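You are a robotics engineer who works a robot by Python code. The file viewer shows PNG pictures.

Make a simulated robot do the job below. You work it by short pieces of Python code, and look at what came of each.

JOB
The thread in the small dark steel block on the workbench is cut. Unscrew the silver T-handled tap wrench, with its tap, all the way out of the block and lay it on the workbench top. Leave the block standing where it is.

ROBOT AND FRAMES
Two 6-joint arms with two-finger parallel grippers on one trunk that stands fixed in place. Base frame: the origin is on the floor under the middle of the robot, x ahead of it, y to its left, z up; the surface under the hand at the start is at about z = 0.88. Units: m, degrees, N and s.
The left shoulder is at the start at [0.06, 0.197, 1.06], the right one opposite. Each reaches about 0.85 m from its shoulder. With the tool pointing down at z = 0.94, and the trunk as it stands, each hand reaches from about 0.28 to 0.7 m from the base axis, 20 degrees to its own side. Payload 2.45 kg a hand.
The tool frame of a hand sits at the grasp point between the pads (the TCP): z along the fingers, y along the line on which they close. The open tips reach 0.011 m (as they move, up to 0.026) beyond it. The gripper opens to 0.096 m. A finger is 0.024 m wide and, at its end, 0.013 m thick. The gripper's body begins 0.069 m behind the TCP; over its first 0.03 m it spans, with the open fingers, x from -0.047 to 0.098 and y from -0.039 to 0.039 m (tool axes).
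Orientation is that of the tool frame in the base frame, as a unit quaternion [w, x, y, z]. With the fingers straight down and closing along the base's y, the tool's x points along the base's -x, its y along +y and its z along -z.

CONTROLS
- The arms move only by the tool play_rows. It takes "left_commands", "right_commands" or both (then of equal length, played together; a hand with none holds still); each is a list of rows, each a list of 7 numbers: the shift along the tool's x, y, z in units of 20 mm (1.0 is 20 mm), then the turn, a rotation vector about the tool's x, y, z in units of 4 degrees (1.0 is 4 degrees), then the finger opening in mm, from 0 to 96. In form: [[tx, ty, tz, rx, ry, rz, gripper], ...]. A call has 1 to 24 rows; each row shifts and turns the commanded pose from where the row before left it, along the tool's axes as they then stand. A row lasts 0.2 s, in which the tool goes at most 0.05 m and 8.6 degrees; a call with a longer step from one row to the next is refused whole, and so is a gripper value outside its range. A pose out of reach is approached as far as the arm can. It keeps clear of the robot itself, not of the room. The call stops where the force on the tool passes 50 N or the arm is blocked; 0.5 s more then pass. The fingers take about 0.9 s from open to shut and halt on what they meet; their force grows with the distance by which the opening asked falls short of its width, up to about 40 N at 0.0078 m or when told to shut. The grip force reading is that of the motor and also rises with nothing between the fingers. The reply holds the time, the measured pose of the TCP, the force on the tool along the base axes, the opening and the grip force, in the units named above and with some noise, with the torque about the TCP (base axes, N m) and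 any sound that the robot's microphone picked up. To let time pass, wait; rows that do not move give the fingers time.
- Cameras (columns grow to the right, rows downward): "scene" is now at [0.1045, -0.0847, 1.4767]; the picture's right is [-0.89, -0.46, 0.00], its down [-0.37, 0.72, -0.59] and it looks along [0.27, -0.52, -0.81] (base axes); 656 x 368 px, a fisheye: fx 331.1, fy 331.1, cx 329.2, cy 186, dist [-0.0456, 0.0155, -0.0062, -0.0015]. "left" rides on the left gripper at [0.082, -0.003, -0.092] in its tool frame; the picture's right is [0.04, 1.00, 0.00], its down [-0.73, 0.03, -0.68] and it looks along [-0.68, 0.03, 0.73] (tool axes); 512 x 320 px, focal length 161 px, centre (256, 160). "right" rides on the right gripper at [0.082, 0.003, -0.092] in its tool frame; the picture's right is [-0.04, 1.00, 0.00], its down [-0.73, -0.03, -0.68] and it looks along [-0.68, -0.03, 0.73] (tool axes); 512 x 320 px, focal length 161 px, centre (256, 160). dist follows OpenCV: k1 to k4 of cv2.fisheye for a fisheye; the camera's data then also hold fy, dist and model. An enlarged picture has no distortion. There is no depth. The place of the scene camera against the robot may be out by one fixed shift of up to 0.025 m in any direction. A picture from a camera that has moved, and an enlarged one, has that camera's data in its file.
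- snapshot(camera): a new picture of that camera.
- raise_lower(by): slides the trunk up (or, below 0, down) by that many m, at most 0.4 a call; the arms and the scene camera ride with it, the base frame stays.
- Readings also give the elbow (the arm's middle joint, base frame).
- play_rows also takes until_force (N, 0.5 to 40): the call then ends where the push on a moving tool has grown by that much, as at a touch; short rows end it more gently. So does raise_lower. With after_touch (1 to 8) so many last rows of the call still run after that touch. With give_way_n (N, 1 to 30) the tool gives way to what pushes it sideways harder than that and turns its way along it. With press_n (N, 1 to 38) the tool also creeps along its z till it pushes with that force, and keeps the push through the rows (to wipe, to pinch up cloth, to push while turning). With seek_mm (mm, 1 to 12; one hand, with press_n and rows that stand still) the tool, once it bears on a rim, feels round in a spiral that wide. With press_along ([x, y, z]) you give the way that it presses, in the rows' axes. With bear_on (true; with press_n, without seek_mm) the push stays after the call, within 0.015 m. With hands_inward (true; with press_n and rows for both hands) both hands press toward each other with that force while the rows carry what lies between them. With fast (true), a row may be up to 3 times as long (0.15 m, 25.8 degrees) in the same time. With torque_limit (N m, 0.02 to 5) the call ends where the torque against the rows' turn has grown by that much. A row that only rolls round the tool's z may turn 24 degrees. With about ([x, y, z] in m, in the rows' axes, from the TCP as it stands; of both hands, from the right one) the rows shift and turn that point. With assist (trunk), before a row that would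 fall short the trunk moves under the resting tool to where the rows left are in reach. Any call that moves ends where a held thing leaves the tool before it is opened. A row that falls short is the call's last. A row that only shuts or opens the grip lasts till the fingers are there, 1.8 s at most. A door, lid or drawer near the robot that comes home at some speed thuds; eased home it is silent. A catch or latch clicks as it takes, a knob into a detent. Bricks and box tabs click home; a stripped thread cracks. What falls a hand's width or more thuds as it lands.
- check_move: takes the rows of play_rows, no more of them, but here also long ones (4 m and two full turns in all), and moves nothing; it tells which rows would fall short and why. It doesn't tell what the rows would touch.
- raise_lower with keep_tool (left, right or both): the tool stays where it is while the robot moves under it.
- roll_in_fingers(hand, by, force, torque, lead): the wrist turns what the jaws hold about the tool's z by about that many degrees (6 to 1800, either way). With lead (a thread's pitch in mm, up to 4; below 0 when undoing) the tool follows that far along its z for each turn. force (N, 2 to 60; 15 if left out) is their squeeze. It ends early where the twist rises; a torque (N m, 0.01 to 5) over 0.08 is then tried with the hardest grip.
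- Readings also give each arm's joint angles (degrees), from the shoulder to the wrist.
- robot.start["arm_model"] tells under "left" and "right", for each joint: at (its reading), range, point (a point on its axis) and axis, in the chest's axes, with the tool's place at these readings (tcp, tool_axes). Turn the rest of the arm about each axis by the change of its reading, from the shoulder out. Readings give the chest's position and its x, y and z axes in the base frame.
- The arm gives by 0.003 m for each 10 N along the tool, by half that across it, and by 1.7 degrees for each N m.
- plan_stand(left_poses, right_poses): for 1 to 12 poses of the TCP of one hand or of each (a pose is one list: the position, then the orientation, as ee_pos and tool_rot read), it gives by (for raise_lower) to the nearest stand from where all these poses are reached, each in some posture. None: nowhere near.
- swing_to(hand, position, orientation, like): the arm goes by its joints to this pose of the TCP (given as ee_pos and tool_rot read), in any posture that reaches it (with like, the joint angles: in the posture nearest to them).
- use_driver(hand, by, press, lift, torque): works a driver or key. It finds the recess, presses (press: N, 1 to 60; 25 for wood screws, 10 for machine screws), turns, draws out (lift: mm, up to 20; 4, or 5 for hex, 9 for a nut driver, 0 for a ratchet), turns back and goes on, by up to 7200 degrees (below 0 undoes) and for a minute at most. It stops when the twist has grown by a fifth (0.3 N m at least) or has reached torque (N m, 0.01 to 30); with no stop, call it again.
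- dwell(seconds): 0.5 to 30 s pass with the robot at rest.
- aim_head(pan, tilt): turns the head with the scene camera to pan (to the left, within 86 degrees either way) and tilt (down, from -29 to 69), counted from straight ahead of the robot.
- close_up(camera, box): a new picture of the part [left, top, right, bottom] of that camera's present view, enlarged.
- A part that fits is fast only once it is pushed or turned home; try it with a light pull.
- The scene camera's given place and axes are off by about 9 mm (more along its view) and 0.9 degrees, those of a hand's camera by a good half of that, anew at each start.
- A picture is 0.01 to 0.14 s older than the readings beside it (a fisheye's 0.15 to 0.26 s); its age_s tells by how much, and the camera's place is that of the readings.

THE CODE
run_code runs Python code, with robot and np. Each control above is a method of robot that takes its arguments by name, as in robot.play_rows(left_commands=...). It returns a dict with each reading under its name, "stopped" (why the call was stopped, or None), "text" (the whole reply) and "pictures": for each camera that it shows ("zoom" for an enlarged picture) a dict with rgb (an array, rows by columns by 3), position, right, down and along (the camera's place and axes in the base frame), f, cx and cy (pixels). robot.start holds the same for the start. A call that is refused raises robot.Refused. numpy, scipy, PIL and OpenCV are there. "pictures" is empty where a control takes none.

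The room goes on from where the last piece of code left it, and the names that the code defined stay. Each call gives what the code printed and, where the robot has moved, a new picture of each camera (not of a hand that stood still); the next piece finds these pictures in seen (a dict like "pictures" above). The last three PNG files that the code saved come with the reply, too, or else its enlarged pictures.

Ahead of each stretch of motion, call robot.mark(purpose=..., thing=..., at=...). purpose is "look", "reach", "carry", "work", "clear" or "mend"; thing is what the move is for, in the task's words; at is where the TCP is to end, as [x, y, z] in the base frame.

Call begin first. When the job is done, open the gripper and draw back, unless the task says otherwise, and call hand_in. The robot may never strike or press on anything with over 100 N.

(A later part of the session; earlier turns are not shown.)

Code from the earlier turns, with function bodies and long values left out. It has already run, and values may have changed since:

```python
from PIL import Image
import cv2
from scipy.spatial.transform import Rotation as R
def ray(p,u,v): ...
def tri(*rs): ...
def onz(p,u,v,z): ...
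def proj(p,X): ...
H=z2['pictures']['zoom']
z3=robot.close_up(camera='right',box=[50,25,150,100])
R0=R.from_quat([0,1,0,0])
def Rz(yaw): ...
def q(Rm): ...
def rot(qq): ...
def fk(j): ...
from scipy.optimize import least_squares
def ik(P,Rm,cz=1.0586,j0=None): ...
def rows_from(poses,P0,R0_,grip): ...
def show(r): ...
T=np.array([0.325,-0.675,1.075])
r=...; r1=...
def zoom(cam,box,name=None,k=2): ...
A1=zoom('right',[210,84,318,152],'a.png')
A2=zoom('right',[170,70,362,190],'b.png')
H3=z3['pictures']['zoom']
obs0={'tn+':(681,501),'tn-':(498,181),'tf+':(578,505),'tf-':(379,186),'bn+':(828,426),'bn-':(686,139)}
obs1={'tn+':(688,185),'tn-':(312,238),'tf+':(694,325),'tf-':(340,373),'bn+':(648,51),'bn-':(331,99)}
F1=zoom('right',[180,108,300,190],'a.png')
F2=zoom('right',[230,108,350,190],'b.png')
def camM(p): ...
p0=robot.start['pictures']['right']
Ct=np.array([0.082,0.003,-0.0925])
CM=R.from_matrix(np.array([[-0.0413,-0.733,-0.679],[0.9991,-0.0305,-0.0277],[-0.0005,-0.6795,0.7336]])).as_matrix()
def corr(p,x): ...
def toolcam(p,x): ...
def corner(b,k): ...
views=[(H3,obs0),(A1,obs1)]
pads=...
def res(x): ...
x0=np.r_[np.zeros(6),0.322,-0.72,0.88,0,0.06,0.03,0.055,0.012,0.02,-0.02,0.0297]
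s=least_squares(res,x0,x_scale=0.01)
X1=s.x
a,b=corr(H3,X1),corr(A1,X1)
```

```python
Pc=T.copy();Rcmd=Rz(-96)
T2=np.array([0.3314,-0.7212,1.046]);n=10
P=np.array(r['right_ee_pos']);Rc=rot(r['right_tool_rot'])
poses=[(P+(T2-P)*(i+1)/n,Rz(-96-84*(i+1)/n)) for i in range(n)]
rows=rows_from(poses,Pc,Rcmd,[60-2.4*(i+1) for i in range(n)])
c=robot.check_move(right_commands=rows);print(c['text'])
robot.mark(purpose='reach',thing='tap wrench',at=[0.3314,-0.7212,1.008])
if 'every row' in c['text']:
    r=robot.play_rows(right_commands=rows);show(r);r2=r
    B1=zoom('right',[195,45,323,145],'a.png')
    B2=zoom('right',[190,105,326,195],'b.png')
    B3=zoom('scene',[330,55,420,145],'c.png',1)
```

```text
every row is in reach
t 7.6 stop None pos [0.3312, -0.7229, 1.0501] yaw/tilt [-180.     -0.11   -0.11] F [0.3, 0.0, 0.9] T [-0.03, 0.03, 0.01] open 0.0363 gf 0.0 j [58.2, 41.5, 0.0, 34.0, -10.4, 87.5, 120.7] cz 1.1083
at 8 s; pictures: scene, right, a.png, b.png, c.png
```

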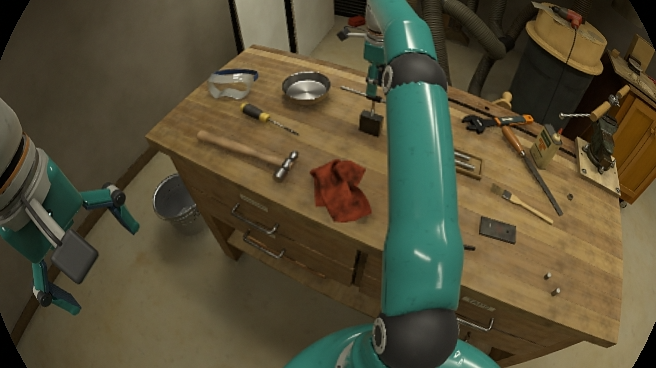

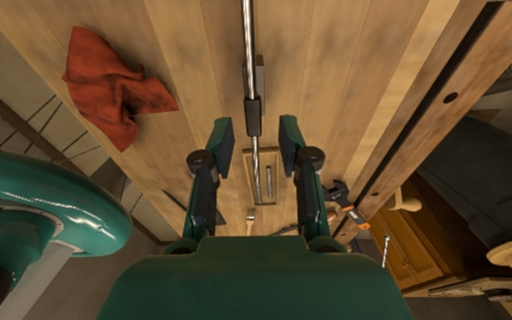

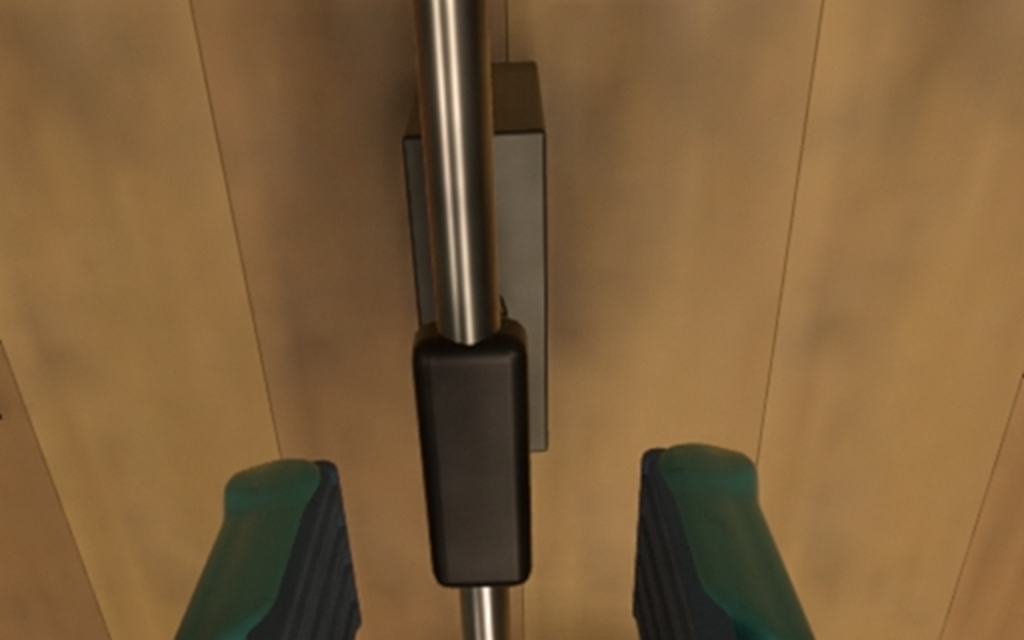

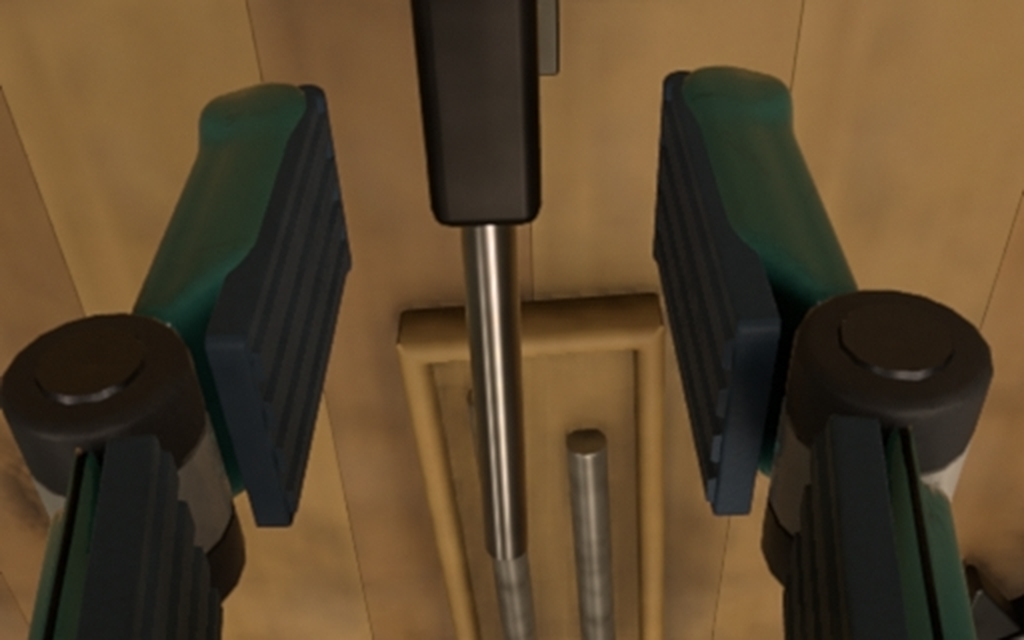

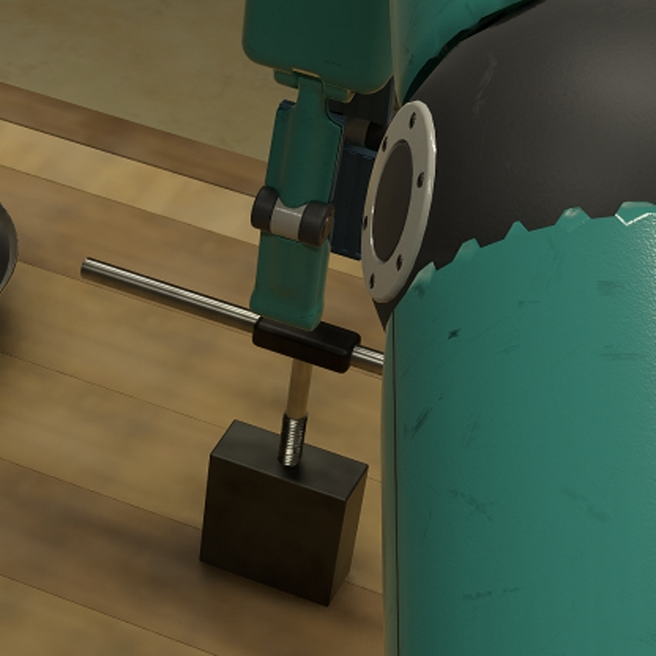

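```python
obs2={'tf+':(546,130),'tn+':(402,138),'tf-':(549,450),'bf+':(536,61)}
views=[(H3,obs0),(A1,obs1),(B1,obs2)]
pads2=[(B2,(1,-1,0),(324,86)),(B2,(-1,-1,0),(353,268)),(B2,(1,-1,1),(247,340)),(B2,(-1,-1,1),(292,527)),
      (B2,(1,1,0),(665,72)),(B2,(-1,1,0),(652,256)),(B2,(1,1,1),(737,326)),(B2,(-1,1,1),(714,515))]
hubobs=[(H3,(296,434)),(A1,(522,490)),(B1,(474,455))]
def res(x):
    o=[]
    for (p,ob),sg in zip(views,(0.0008,0.0005,0.0005)):
        pc=corr(p,x)
        for k,uv in ob.items():
            X=corner(x[6:13],k);dist=(X-pc['position'])@pc['along']
            o+=list((proj(pc,X)-np.array(uv)/2)/p['f']*dist/sg)
    for pp,i,dz in ((pads,16,0),(pads2,17,x[18])):
      for p,(sx,sy,top),uv in pp:
        pc=toolcam(p,x);X=np.array([sx*(x[19] if top else x[13]),sy*(x[i]+(x[20] if top else 0)),(x[15] if top else x[14])+dz]);dist=(X-pc['position'])@pc['along']
        o+=list((proj(pc,X)-np.array(uv)/2)/p['f']*dist/0.0003)
    o+=list(x[:3]/0.006)+list(x[3:6]/0.008)+[(x[16]-0.0297)/0.0007,(x[17]-0.01815)/0.0007,(x[16]-x[17]-0.0115)/0.0003,(x[13]-0.012)/0.001]
    return np.array(o)
s=least_squares(res,np.r_[X1[:17],0.018,0.003,0.012,0],x_scale=0.01);X2=s.x;print(X2,np.degrees(X2[3:6]));print(s.fun.round(1));print(np.sqrt(np.diag(np.linalg.inv(s.jac.T@s.jac))))
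a,b,c_=corr(H3,X2),corr(A1,X2),corr(B1,X2)
print('hub top',*tri(ray(a,265/2,440/2),ray(b,524/2,513/2),ray(c_,475/2,478/2)))
print('hub mid',*tri(ray(a,296/2,434/2),ray(b,522/2,490/2),ray(c_,475/2,460/2)))
for p in (A1,B1): print('tcp from cam',p['position']-camM(p)@CM.T@Ct)
e1=onz(corr(B2,X2),508/2,557/2,1.0);e2=onz(corr(B1,X2),452/2,0,1.0);e3=onz(corr(F2,X2),945/2,143/2,1.0);print(e1,e2,e3)
def overlay(p,name,hub,dims=(0.045,0.016,0.013)):
    pc=corr(p,X2);im=cv2.resize(p['rgb'],None,fx=2,fy=2,interpolation=cv2.INTER_CUBIC)
    import itertools
    V=[np.array(v) for v in itertools.product((-1,1),repeat=3)]
    for u in V:
        for v in V:
            if np.abs(u-v).sum()==2:
                cv2.line(im,tuple((proj(pc,hub+u*np.array(dims)/2)*2).round().astype(int).tolist()),tuple((proj(pc,hub+v*np.array(dims)/2)*2).round().astype(int).tolist()),(0,255,0),1)
    Image.fromarray(im).save(name)
hub=np.array([X2[6],X2[7],1.000])
overlay(A1,'a.png',hub);overlay(B1,'b.png',hub);overlay(H3,'c.png',hub)
```

```text
[-0.0108  0.0006 -0.0001  0.0017 -0.0049 -0.0033  0.3315 -0.7194  0.8854
  0.0014  0.0588  0.0241  0.0586  0.0121  0.0181 -0.0241  0.03    0.0184
  0.003   0.0116  0.0016] [ 0.0966 -0.2784 -0.1879]
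[ 0.5  0.  -0.3  0.1  0.1  0.2 -0.4  0.4 -0.2 -0.3 -0.1  0.3 -0.3 -0.3
 -0.2  0.  -0.5  0.2  0.2 -0.1  0.  -0.2  0.  -0.  -0.2 -0.1  0.4 -0.5
 -0.4  0.4  0.3 -0.1  0.  -0.3  0.5  0.  -0.  -0.3  0.2 -0.3 -0.2  0.3
  0.3  0.5 -0.1  0.  -0.   0.2  0.1 -0.3 -0.  -0.8 -0.4  0.2 -0.1 -0.3
 -0.2  0.3  0.5  0.3  0.1  0.2 -0.3  0.3 -1.8  0.1 -0.   0.2 -0.6 -0.4
  0.5  0.3  0.5  0.1]
[0.001  0.0003 0.006  0.0033 0.0023 0.0014 0.0003 0.0003 0.006  0.005
 0.0003 0.0004 0.0008 0.0002 0.006  0.006  0.0003 0.0002 0.0002 0.0002
 0.0002]
hub top [ 0.3311 -0.7197  1.0087] [0.0015, 0.0007, 0.0008]
hub mid [ 0.3313 -0.7195  1.0034] [0.001, 0.0004, 0.0006]
tcp from cam [ 0.3268 -0.6763  1.0777]
tcp from cam [ 0.3328 -0.722   1.0484]
[ 0.23   -0.7193  1.    ] [ 0.3864 -0.7195  1.    ] [ 0.4289 -0.7218  1.    ]
at 8 s; pictures: a.png, b.png, c.png
```

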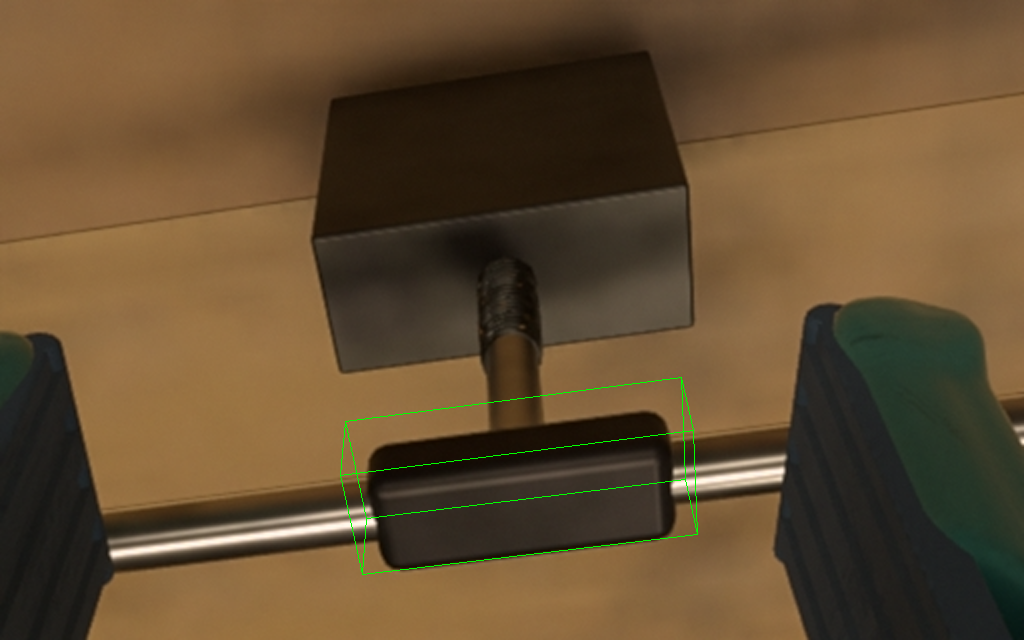

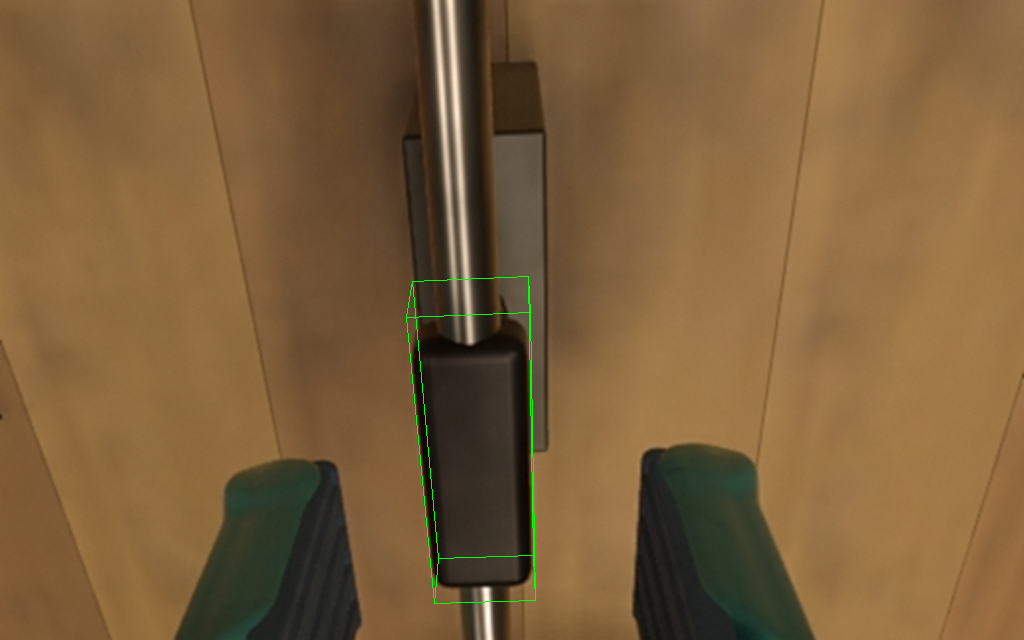

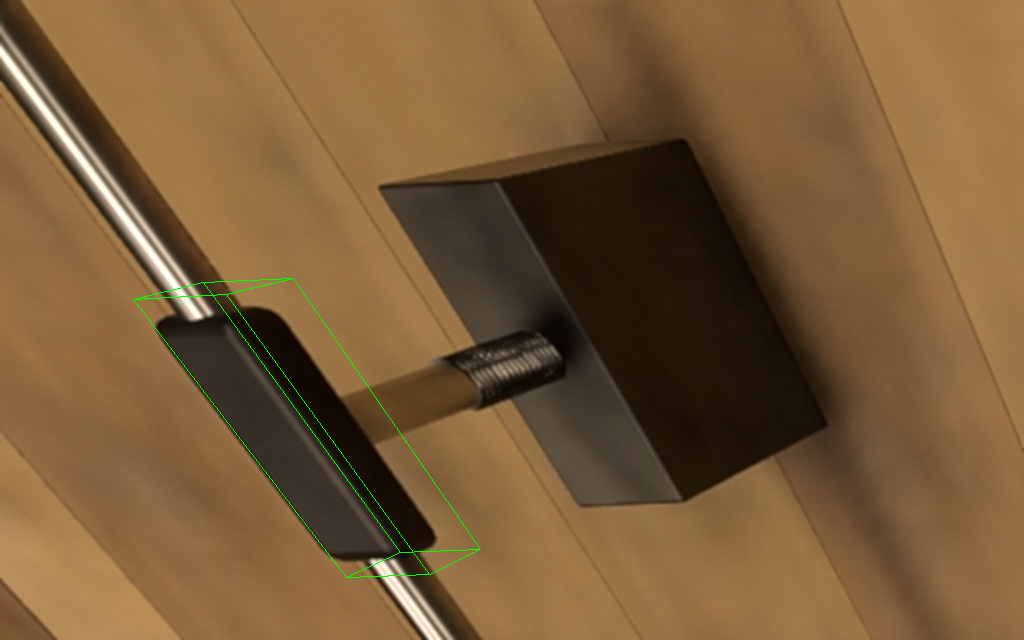

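```python
print(r2['pictures']['right']['position'],B1['position'],B2['position'])
for i in range(3):
    z=robot.snapshot(camera='right');print([k for k in z.keys()] if i==0 else '',z['pictures']['right']['position'],z.get('right_ee_pos'))
for rr in (robot.start,r1,r2):
    p,M=fk(rr['right_joint angles']);Cx=np.array(rr['chest axes']).T
    print('fk',Cx@p+rr['chest position'],rr['right_ee_pos'])
print((R.from_matrix(camM(B1)@CM.T)*R0.inv()).as_euler('ZYX',degrees=True))
for z_ in (1.003,):
    e1=onz(corr(B2,X2),508/2,557/2,z_);e2=onz(corr(B1,X2),452/2,0,z_);print(e1,e2,np.degrees(np.arctan2(*(e2-e1)[[1,0]])))
Z=zoom('scene',[358,92,388,122],'a.png',1)
```

```text
Traceback (most recent call last):
  File "code13", line 2, in <module>
    print(r2['pictures']['right']['position'],B1['position'],B2['position'])
          ~~~~~~~~~~~~~~^^^^^^^^^
KeyError: 'right'
at 8 s; pictures: none, as the robot has not moved
```

```python
print(B1['position'],B2['position'])
for i in range(3):
    z=robot.snapshot(camera='right');print([k for k in z.keys()] if i==0 else '',[(k,v['position']) for k,v in z['pictures'].items()],z.get('right_ee_pos'))
for rr in (robot.start,r1,r2):
    p,M=fk(rr['right_joint angles']);Cx=np.array(rr['chest axes']).T
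    print('fk',Cx@p+rr['chest position'],rr['right_ee_pos'],rr['chest position'])
print((R.from_matrix(camM(B1)@CM.T)*R0.inv()).as_euler('ZYX',degrees=True))
for z_ in (1.003,):
    e1=onz(corr(B2,X2),508/2,557/2,z_);e2=onz(corr(B1,X2),452/2,0,z_);print(e1,e2,np.degrees(np.arctan2(*(e2-e1)[[1,0]])))
Z=zoom('scene',[352,86,392,126],'a.png',1)
```

```text
[ 0.4149 -0.7252  1.1408] [ 0.4149 -0.7252  1.1408]
['stopped', 'text', 'taken', 'pictures'] [('right', array([ 0.4149, -0.7252,  1.1408]))] None
 [('right', array([ 0.4149, -0.7252,  1.1408]))] None
 [('right', array([ 0.4149, -0.7252,  1.1408]))] None
fk [ 0.3391 -0.4479  1.1752] [0.341, -0.446, 1.1732] [-0.0007, -0.001, 1.0586]
fk [ 0.3243 -0.6762  1.0796] [0.3259, -0.6766, 1.0774] [-0.0, 0.0003, 1.1083]
fk [ 0.3307 -0.7218  1.0509] [0.3312, -0.7229, 1.0501] [-0.0001, 0.0006, 1.1083]
[179.9641  -0.0672  -0.0857]
[ 0.2337 -0.7195  1.003 ] [ 0.3868 -0.7196  1.003 ] -0.04953789100729045
at 8 s; pictures: a.png
```

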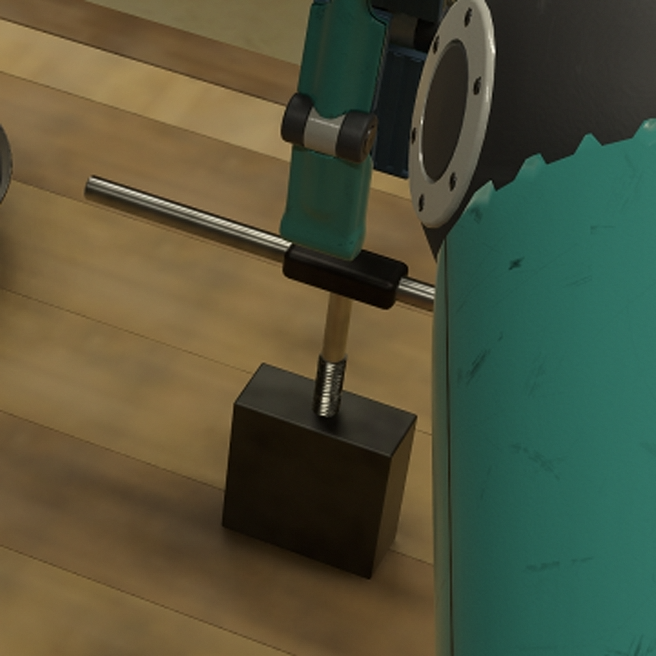

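```python
def now():
    p=robot.snapshot(camera='right')['pictures']['right'];Mt=camM(p)@CM.T
    return p['position']-Mt@Ct,R.from_matrix(Mt)
def pn():
    P,Rm=now();print('cam-tcp',P,(Rm*R0.inv()).as_euler('ZYX',degrees=True).round(2));return P,Rm
P,Rc=pn()
G=np.array([0.3314,-0.7195,1.015])
fr=[(0.5,0.2),(1,0.5),(1,0.8),(1,0.95),(1,1)]
poses=[(P+(G-P)*np.array([a,a,b]),Rz(-180)) for a,b in fr]
r=robot.play_rows(right_commands=rows_from(poses,P,Rz(-180),[34,32,30,28,28]));show(r);pn()
C1=zoom('right',[190,60,326,195],'a.png')
C3=zoom('scene',[340,70,410,140],'c.png',1)
overlay(C1,'b.png',np.array([0.3314,-0.7195,1.003]),(0.04,0.014,0.012))
```

```text
cam-tcp [ 0.3328 -0.722   1.0484] [179.96  -0.07  -0.09]
t 9.0 stop None pos [0.3303, -0.7193, 1.0154] yaw/tilt [-180.      0.      0.11] F [-0.3, 0.4, -1.3] T [0.01, 0.01, 0.0] open 0.0283 gf 0.1 j [58.8, 39.6, 0.0, 44.4, -10.6, 78.5, 121.7] cz 1.1083
cam-tcp [ 0.3315 -0.718   1.0152] [-179.91    0.06    0.1 ]
at 9 s; pictures: scene, right, a.png, c.png, b.png
```

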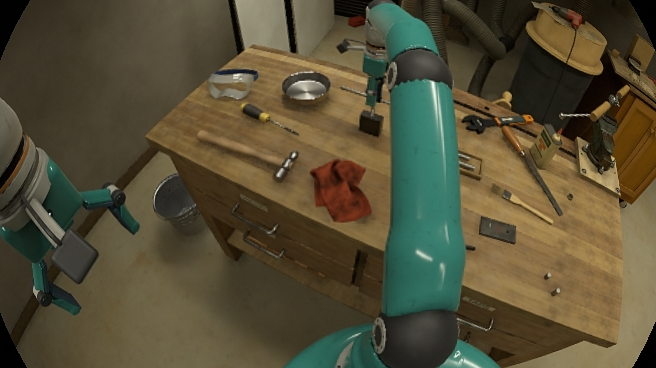

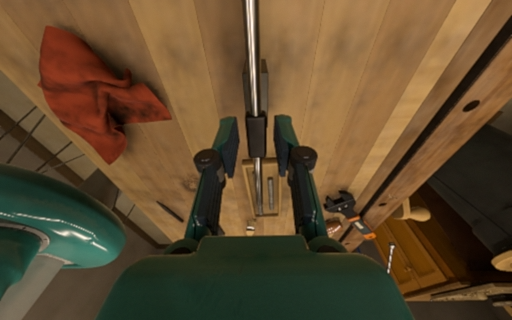

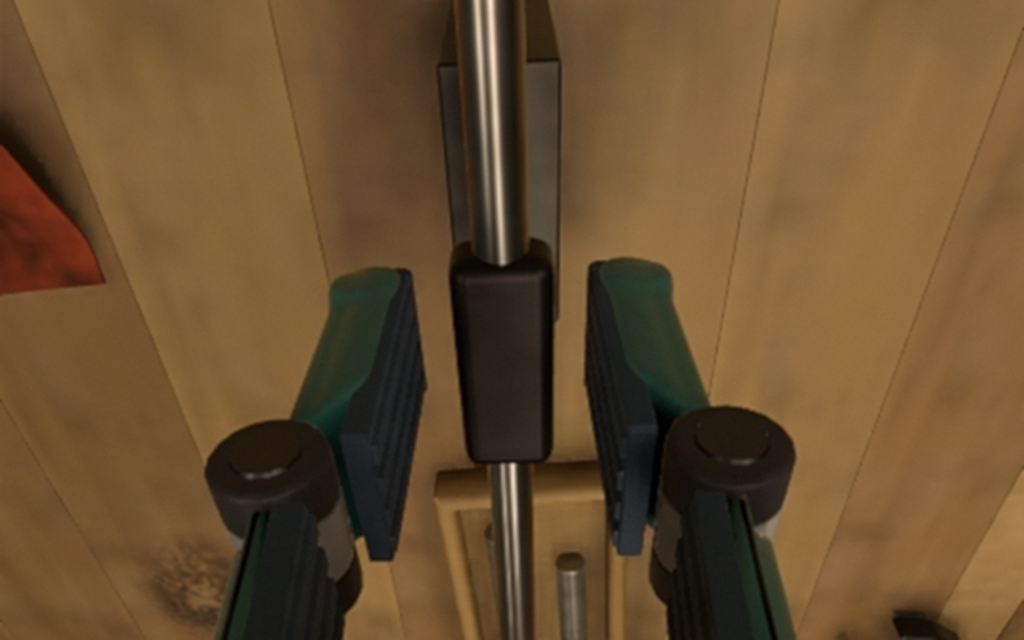

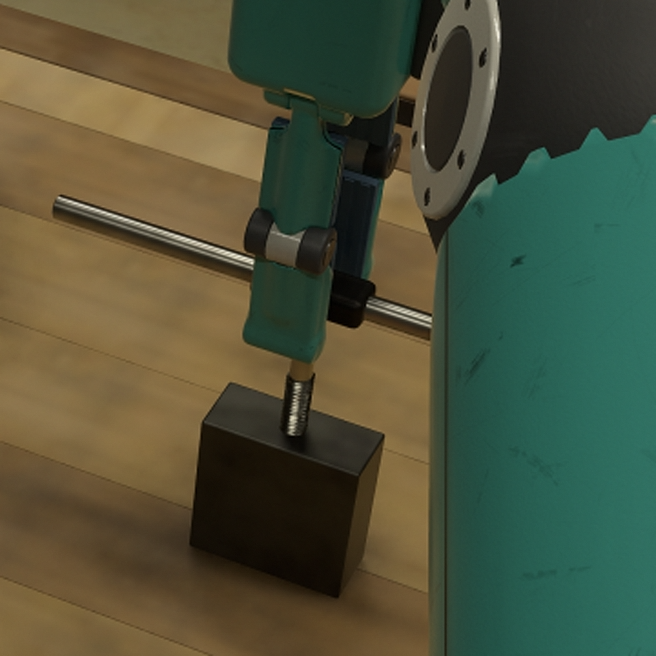

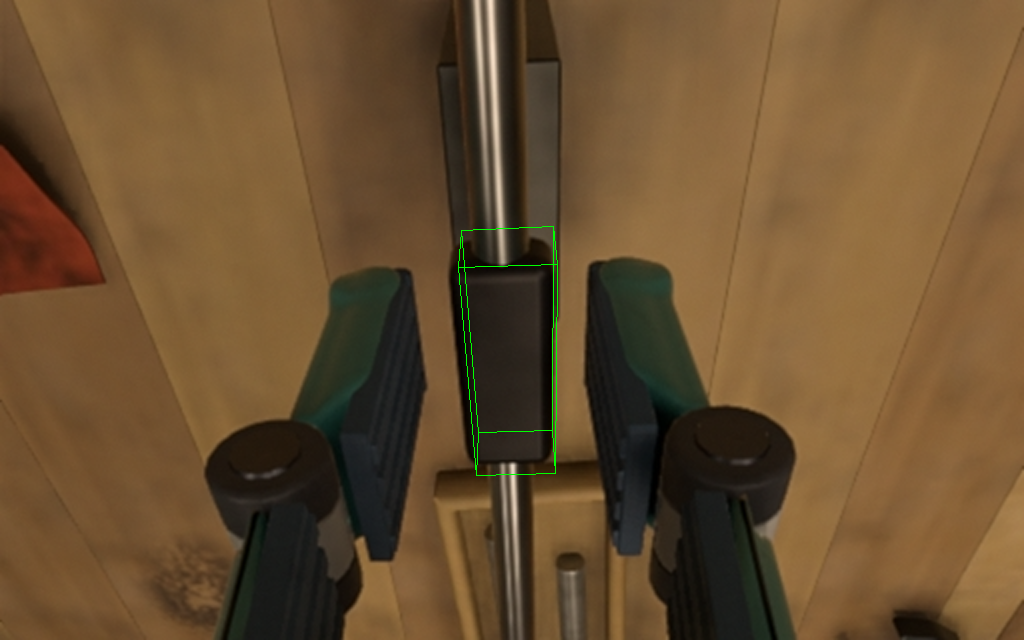

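```python
robot.mark(purpose='work',thing='tap wrench',at=[0.3314,-0.7195,1.015])
r=robot.play_rows(right_commands=[[0,0.015,0,0,0,0,18],[0,0,0,0,0,0,7],[0,0,0,0,0,0,7],[0,0,0,0,0,0,7]]);show(r)
r=robot.play_rows(right_commands=[[0,0,0,0,0,-1.5,7]]*4,torque_limit=0.4);show(r);print(r['text']);pn()
C1=zoom('right',[190,60,326,195],'a.png')
C3=zoom('scene',[340,70,410,140],'c.png',1)
```

```text
t 11.2 stop None pos [0.3306, -0.7197, 1.0154] yaw/tilt [-180.      0.      0.11] F [1.5, -1.3, 0.0] T [0.0, -0.06, 0.02] open 0.0158 gf 32.6 j [58.8, 39.6, 0.0, 44.4, -10.5, 78.6, 121.6] cz 1.1083
t 12.9 stop None pos [0.3293, -0.7199, 1.0161] yaw/tilt [-156.23   -0.38    0.15] F [-1.9, -1.5, 0.2] T [-0.07, 0.07, -0.02] open 0.0158 gf 31.9 j [58.8, 39.3, 0.0, 45.0, -10.7, 78.2, 98.0] cz 1.1083
time: 12.9
left_ee_pos: [0.368, -0.0561, 1.2722]
left_tool_rot: [0.0, 0.0, 1.0, 0.0]
left_ft_force: [-0.3, -0.2, 0.2]
left_torque: [-0.01, 0.0, 0.0]
left_opening: 0.0963
left_grip_force: 0.0
left_joint angles: [-50.2, 28.8, 0.0, 68.4, -12.8, 98.3, 50.0]
left_elbow: [0.1835, 0.1541, 1.4193]
right_ee_pos: [0.3293, -0.7199, 1.0161]
right_tool_rot: [0.002, 0.979, 0.206, -0.003]
right_ft_force: [-1.9, -1.5, 0.2]
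right_torque: [-0.07, 0.07, -0.02]
right_opening: 0.0158
right_grip_force: 31.9
right_joint angles: [58.8, 39.3, 0.0, 45.0, -10.7, 78.2, 98.0]
right_elbow: [0.1864, -0.4694, 1.2611]
right joints allow a turn about the tool's z of: [70.0, -270.0]
trunk travel left (down, up): [-0.585, 0.005]
chest position: [-0.0002, 0.0001, 1.1083]
chest axes: [[1.0, 0.0, -0.0003], [0.0, 1.0, 0.0004], [0.0003, -0.0004, 1.0]]
head pan, tilt: [-62.6, 54.0]
cam-tcp [ 0.3289 -0.7193  1.0158] [-156.25   -0.24    0.34]
at 13 s; pictures: scene, right, a.png, c.png
```

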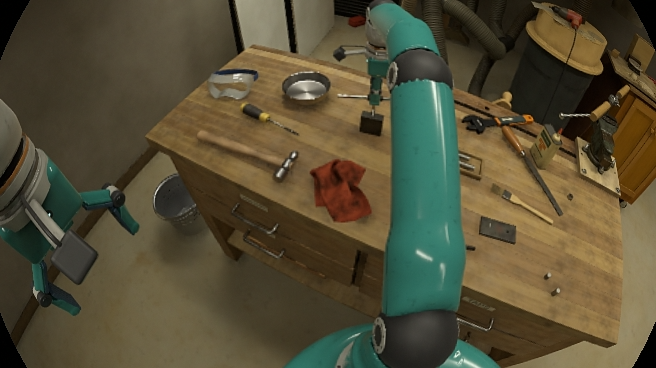

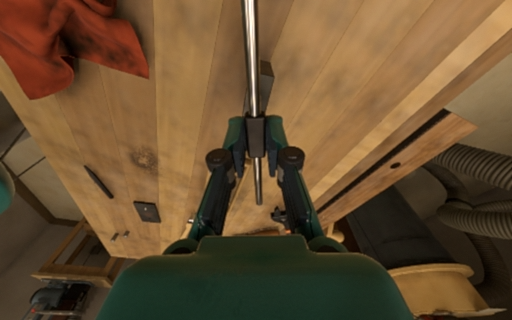

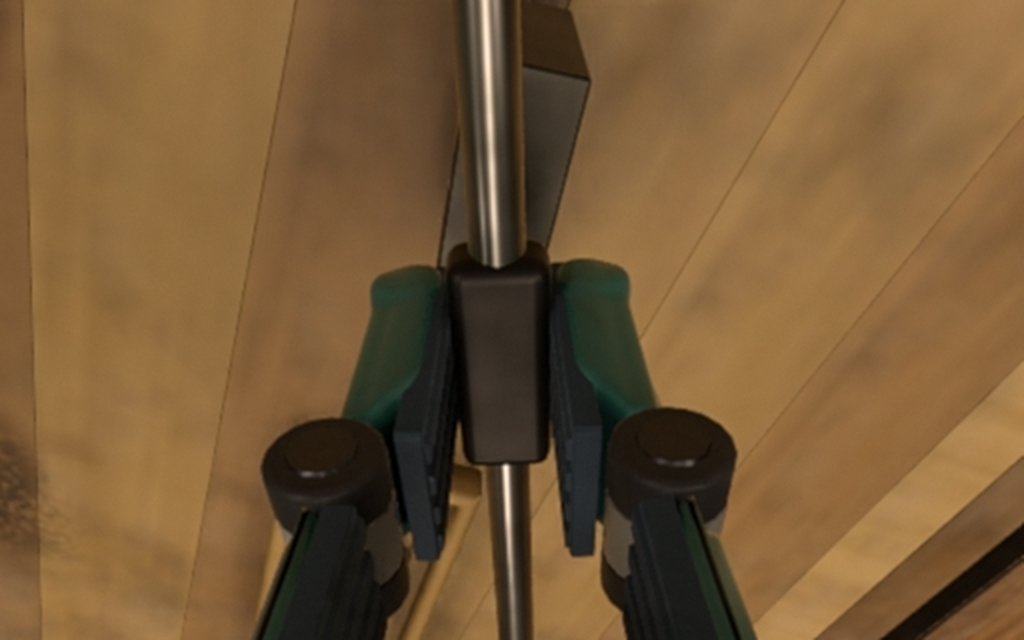

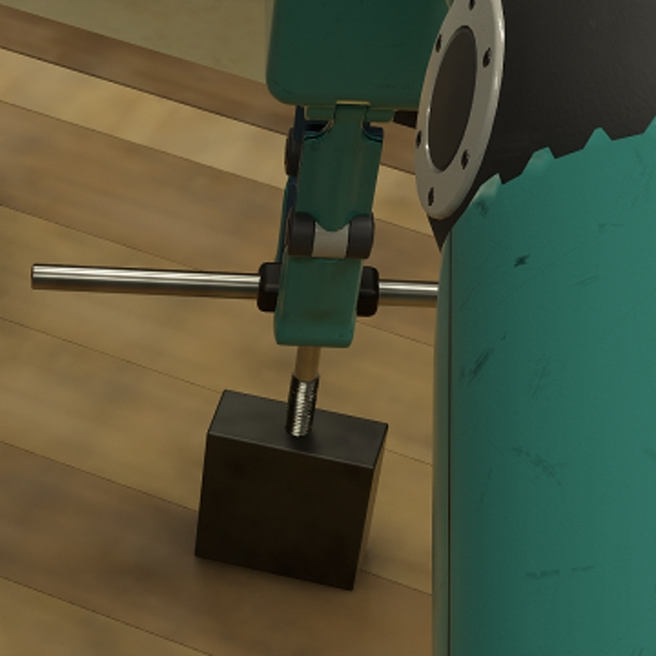

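```python
sc0={'tf+':(230,382),'tn+':(204,422),'tn-':(361,476),'tf-':(385,434),'bn+':(190,544),'bn-':(339,598)}
def scorr(p,x):
    o=dict(p);o['position']=p['position']+x[:3];o['right'],o['down'],o['along']=(camM(p)@R.from_rotvec(x[3:6]).as_matrix()).T;return o
def f(x):
    pc=scorr(C3,x);return np.r_[np.concatenate([proj(pc,corner(X2[6:13],k))-np.array(v) for k,v in sc0.items()]),x[:3]/0.015,x[3:]/0.015]
s=least_squares(f,np.zeros(6),x_scale=0.01);XS=s.x;print(XS,s.fun.round(1))
def blockpose(p,ob):
    pc=scorr(p,XS)
    def f(y):
        b=X2[6:13].copy();b[0]+=y[0];b[1]+=y[1];b[3]+=y[2]
        return np.concatenate([proj(pc,corner(b,k))-np.array(v) for k,v in ob.items()])
    s=least_squares(f,np.zeros(3),x_scale=0.01);return s.x[:2]+X2[6:8],np.degrees(s.x[2]),s.fun.round(1)
print(blockpose(C3,{'tf+':(224,390),'tn+':(207,433),'tn-':(374,468),'tf-':(389,424),'bn+':(195,555),'bn-':(353,590)}))
# automatic edge-based tracker
from scipy.ndimage import map_coordinates,gaussian_filter
from scipy.optimize import minimize
def track(p,y0):
    pc=scorr(p,XS);g=gaussian_filter(np.log(p['rgb'][...,0].astype(float)+10),1.0)
    def score(y):
        b=X2[6:13].copy();b[0]=y[0]/1000;b[1]=y[1]/1000;b[3]=np.radians(y[2])
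        pts=np.array([proj(pc,corner(b,a+c+d)) for a in 'tb' for c in 'nf' for d in '+-']).astype(np.float32)
        h=cv2.convexHull(pts)[:,0];cen=h.mean(0);v=[]
        for i in range(len(h)):
            a,c=h[i],h[(i+1)%len(h)];d=c-a;n=np.array([d[1],-d[0]])/np.linalg.norm(d)
            if n@(a-cen)<0:n=-n
            Q=a+np.linspace(0.08,0.92,25)[:,None]*d
            v.append(np.clip(map_coordinates(g,(Q+1.5*n).T[::-1],order=1)-map_coordinates(g,(Q-1.5*n).T[::-1],order=1),0,0.8).mean())
        return -np.mean(v)
    c=[np.array(y0)+[a,b,d] for a in (-3,-1.5,0,1.5,3) for b in (-3,-1.5,0,1.5,3) for d in range(-12,25,4)]
    c.sort(key=score)
    best=min((minimize(score,y,method='Nelder-Mead',options=dict(initial_simplex=np.vstack([y,y+np.eye(3)*[0.7,0.7,2]]),xatol=0.03,fatol=1e-4)) for y in c[:3]),key=lambda s:s.fun)
    return best.x,round(-best.fun,3)
BP,sc=track(C3,[331.5,-719.4,0]);print(BP,sc)
```

```text
[ 0.0287 -0.0008 -0.004   0.0048  0.0014 -0.0022] [ 1.  -0.3 -0.8  0.4 -1.   0.   0.9 -0.3  0.4  0.6 -0.5 -0.5  1.9 -0.1
 -0.3  0.3  0.1 -0.1]
(array([ 0.3302, -0.7199]), np.float64(9.976249603113098), array([ 0.6, -0.7,  1. ,  0.4,  0.1,  0.5, -0.8, -0.7, -0.1,  0.5, -1. ,
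        0.1]))
[ 330.7134 -719.7171   10.0011] 0.516
at 13 s; pictures: none, as the robot has not moved
```

```python
rows=[[0,0,0,0,0,0,7]]*4+[[0,0,0,0,0,-1.5,7]]*4
r=robot.play_rows(right_commands=rows,press_n=12);show(r);print(r['text'][:300]);pn()
def look():
    global BP,C1,C3
    C1=zoom('right',[170,40,346,195],'a.png')
    C3=zoom('scene',[340,70,410,140],'c.png',1)
    BP,sc=track(C3,BP);print('block',BP,sc)
look()
```

```text
t 14.9 stop None pos [0.3289, -0.7198, 1.0161] yaw/tilt [-132.46   -0.14    0.31] F [-2.9, -2.8, 13.0] T [0.07, 0.02, -0.05] open 0.0158 gf 32.6 j [59.0, 39.7, 0.0, 44.4, -10.4, 78.4, 74.0] cz 1.1085
time: 14.9
left_ee_pos: [0.3659, -0.055, 1.273]
left_tool_rot: [0.0, 0.0, 1.0, 0.0]
left_ft_force: [0.6, 0.1, -0.6]
left_torque: [0.0, 0.0, -0.02]
left_opening: 0.0963
left_grip_force: 0.2
left_joint angles: [-50.2, 28.8, 0.0, 68.4, -12.8, 98.2, 50.0]
left_elbow: [0.1835, 0.1541, 1.4193]
right_ee_po
cam-tcp [ 0.3296 -0.7203  1.0159] [-132.3    -0.09    0.39]
block [ 330.8784 -719.6022    9.9064] 0.516
at 15 s; pictures: scene, right, a.png, c.png
```

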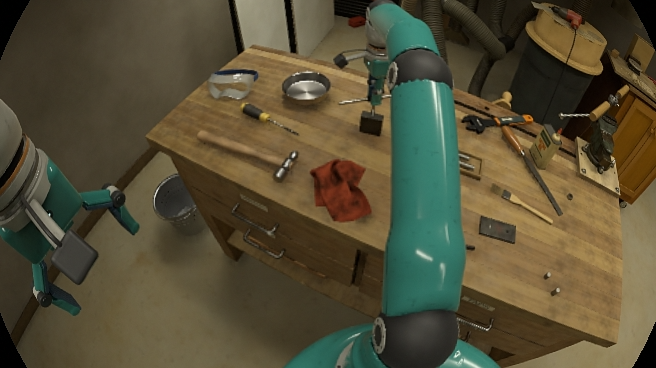

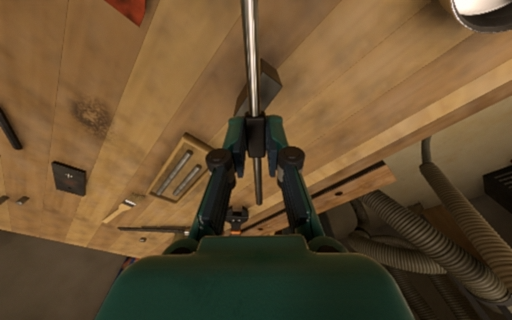

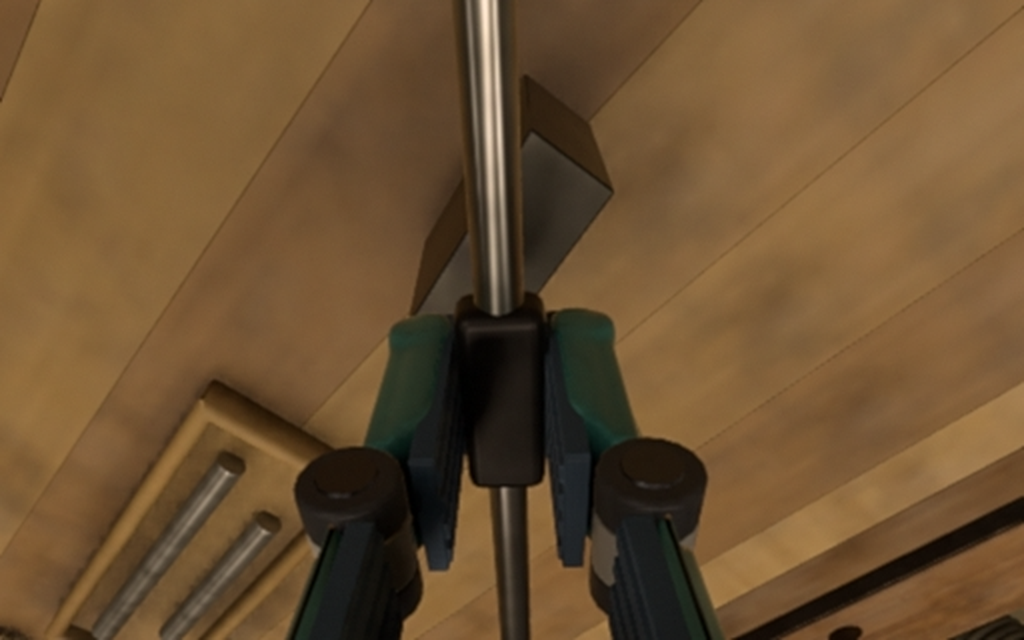

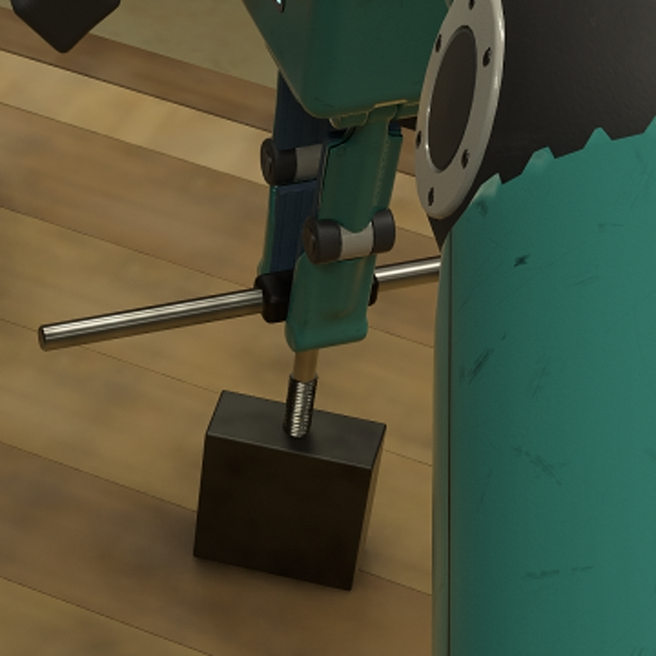

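```python
def turn(deg,step=12,pre=2,press=12,g=7,**kw):
    n=int(np.ceil(deg/step))
    rows=[[0,0,0,0,0,0,g]]*pre+[[0,0,0,0,0,-deg/n/4,g]]*n
    r=robot.play_rows(right_commands=rows,press_n=press,**kw);show(r)
    ex=[l for l in r['text'].split('\n') if not l.startswith(('left_','right_','time','trunk','chest','head'))];print(ex)
    return r
r=turn(72,step=9);pn();look()
if abs(BP[2]-10)<3:
    r=turn(160);pn();look()
```

```text
t 17.3 stop None pos [0.3278, -0.7192, 1.0158] yaw/tilt [-60.26  -0.3    0.17] F [-4.1, -1.9, 10.0] T [0.05, 0.07, 0.01] open 0.0158 gf 32.2 j [59.1, 39.3, 0.0, 45.0, -10.3, 78.1, 1.7] cz 1.1084
["right joints allow a turn about the tool's z of: [170.0, -170.0]"]
cam-tcp [ 0.3301 -0.7194  1.0159] [-60.22  -0.33   0.11]
block [ 330.9364 -719.3226   10.3727] 0.512
t 21.0 stop None pos [0.3294, -0.7208, 1.0163] yaw/tilt [99.65  0.66 -0.11] F [-1.9, -2.2, 13.0] T [-0.02, -0.06, 0.03] open 0.0158 gf 32.4 j [58.9, 39.5, 0.0, 44.7, -10.5, 78.0, -158.0] cz 1.1085
["right joints allow a turn about the tool's z of: [330.0, -10.0]"]
cam-tcp [ 0.3291 -0.7192  1.0165] [99.68  0.72 -0.22]
block [ 331.9972 -720.0587   13.0559] 0.605
at 21 s; pictures: scene, right, a.png, c.png
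```

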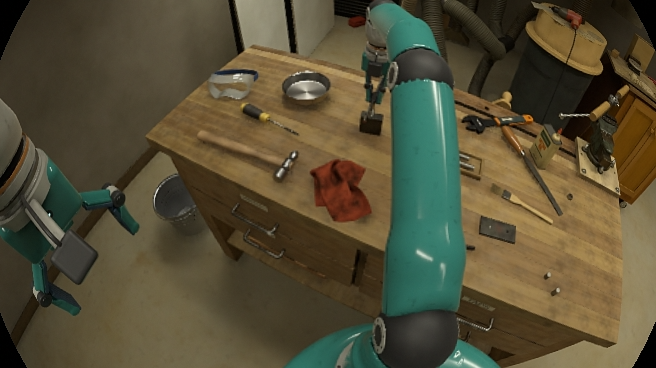

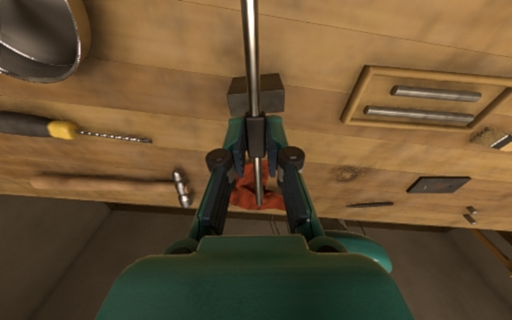

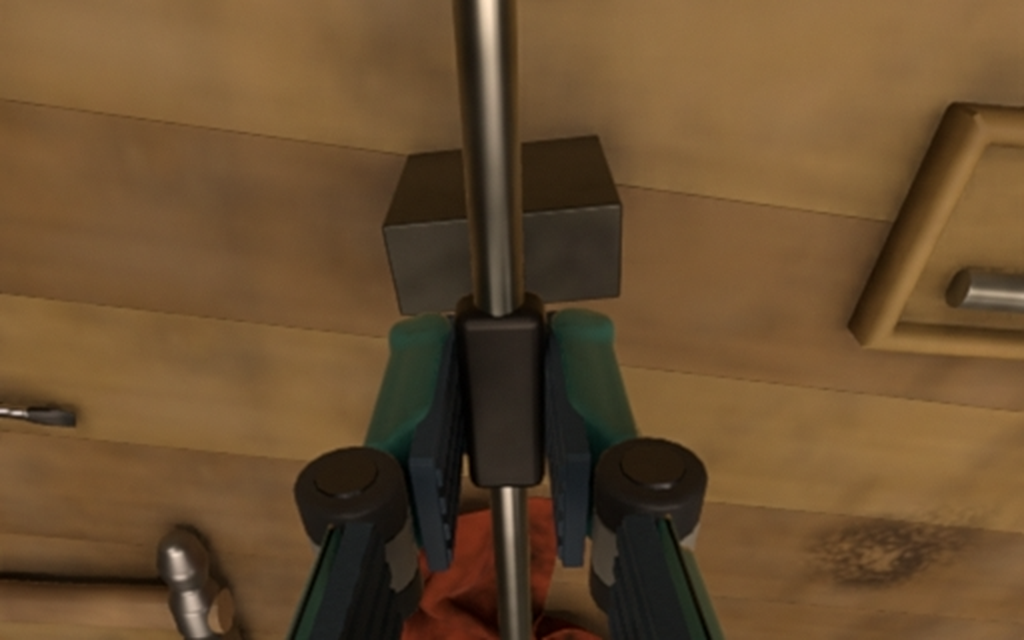

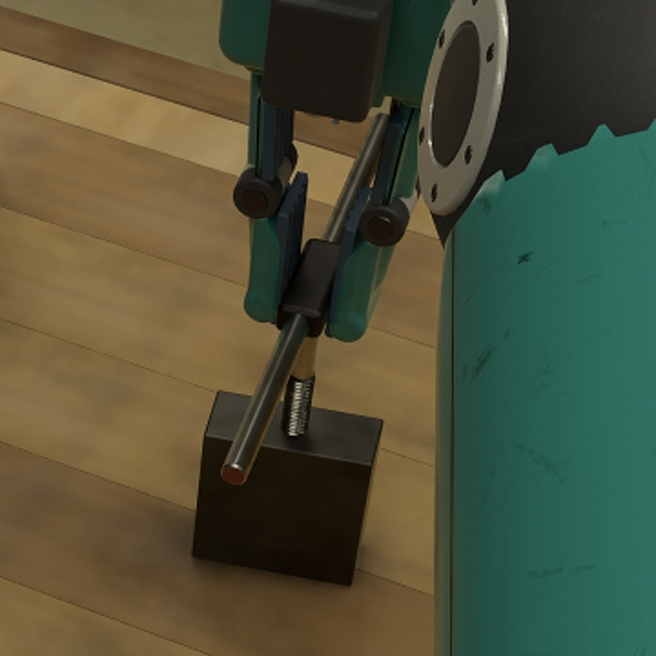

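```python
r=robot.dwell(seconds=0.5);show(r);pn()
Z=zoom('scene',[362,100,382,120],'b.png',1)
look()
```

```text
t 21.5 stop None pos [0.3294, -0.7207, 1.0163] yaw/tilt [99.65  0.66 -0.11] F [-1.9, -3.1, 11.8] T [-0.04, 0.03, 0.0] open 0.0158 gf 32.3 j [58.9, 39.4, 0.0, 44.8, -10.5, 77.9, -158.0] cz 1.1085
cam-tcp [ 0.3291 -0.719   1.0164] [99.68  0.76 -0.22]
block [ 332.06   -719.8609   13.0556] 0.605
at 21 s; pictures: scene, b.png, a.png, c.png
```

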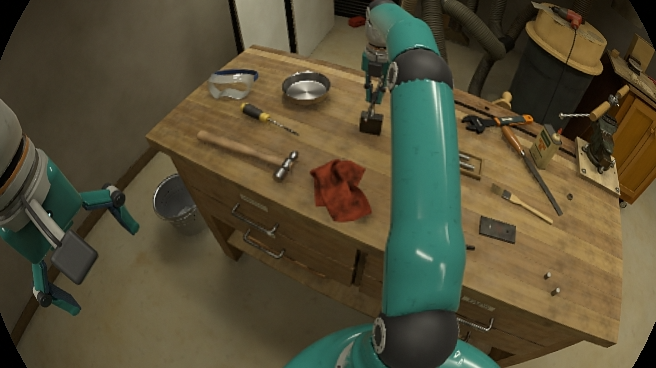

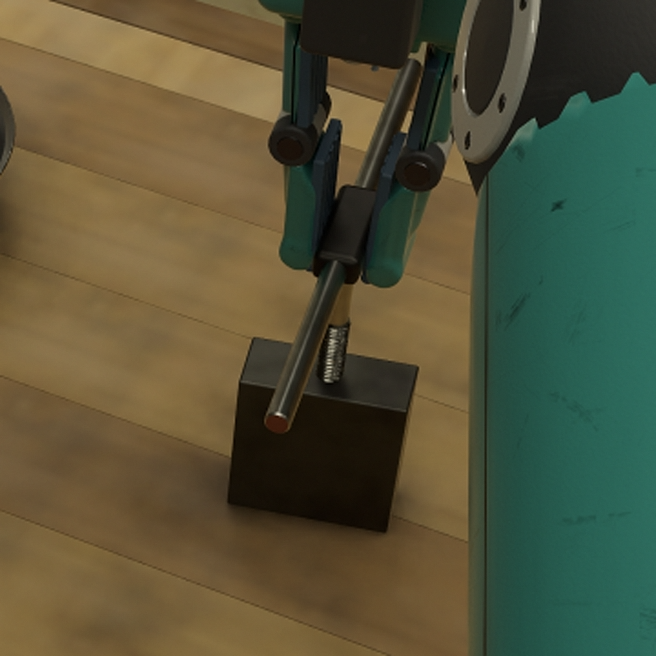

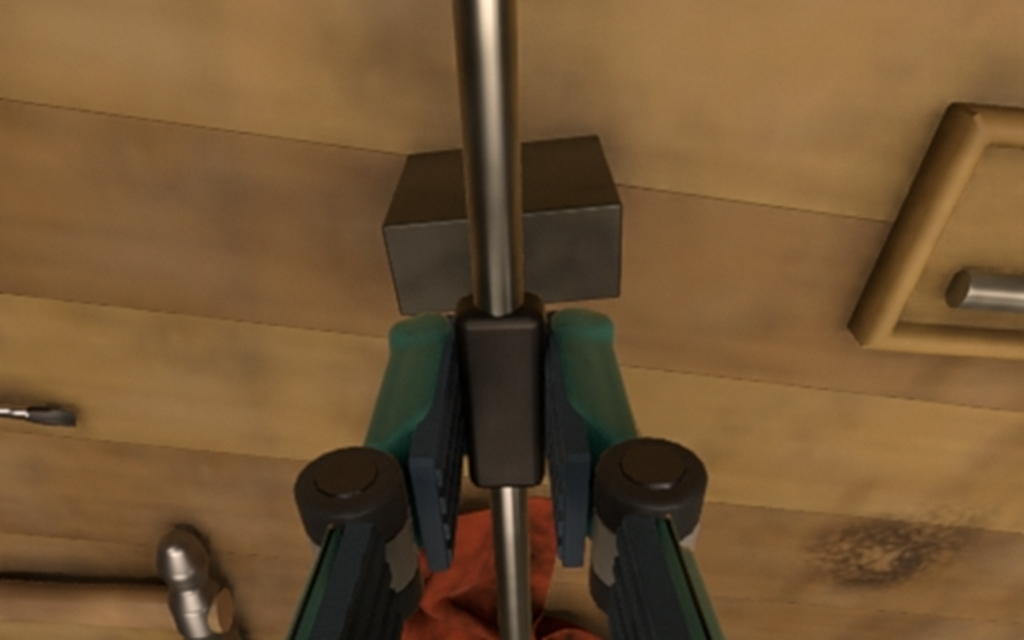

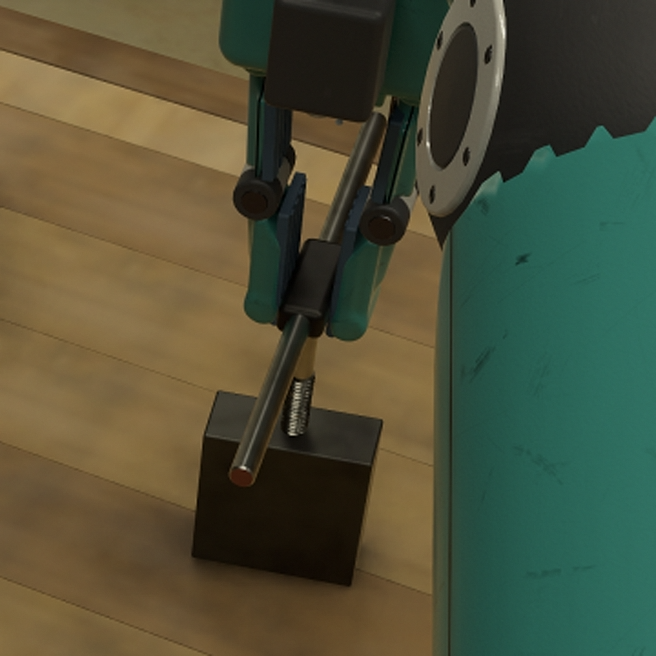

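```python
def pull(mm,g=7):
    r=robot.play_rows(right_commands=[[0,0,-mm/2/20,0,0,0,g]]*2+[[0,0,0,0,0,0,g]]*3);show(r);return r
r=pull(5.0);pn();look()
```

```text
t 22.5 stop None pos [0.3294, -0.7206, 1.0163] yaw/tilt [99.65  0.57 -0.03] F [-2.0, -2.8, 4.2] T [-0.12, -0.06, -0.03] open 0.0158 gf 32.8 j [58.9, 39.3, 0.0, 44.9, -10.5, 78.1, -158.0] cz 1.1078
cam-tcp [ 0.3291 -0.719   1.0164] [99.69  0.61 -0.17]
block [ 332.135  -719.8512   12.8889] 0.583
at 23 s; pictures: scene, a.png, c.png
```

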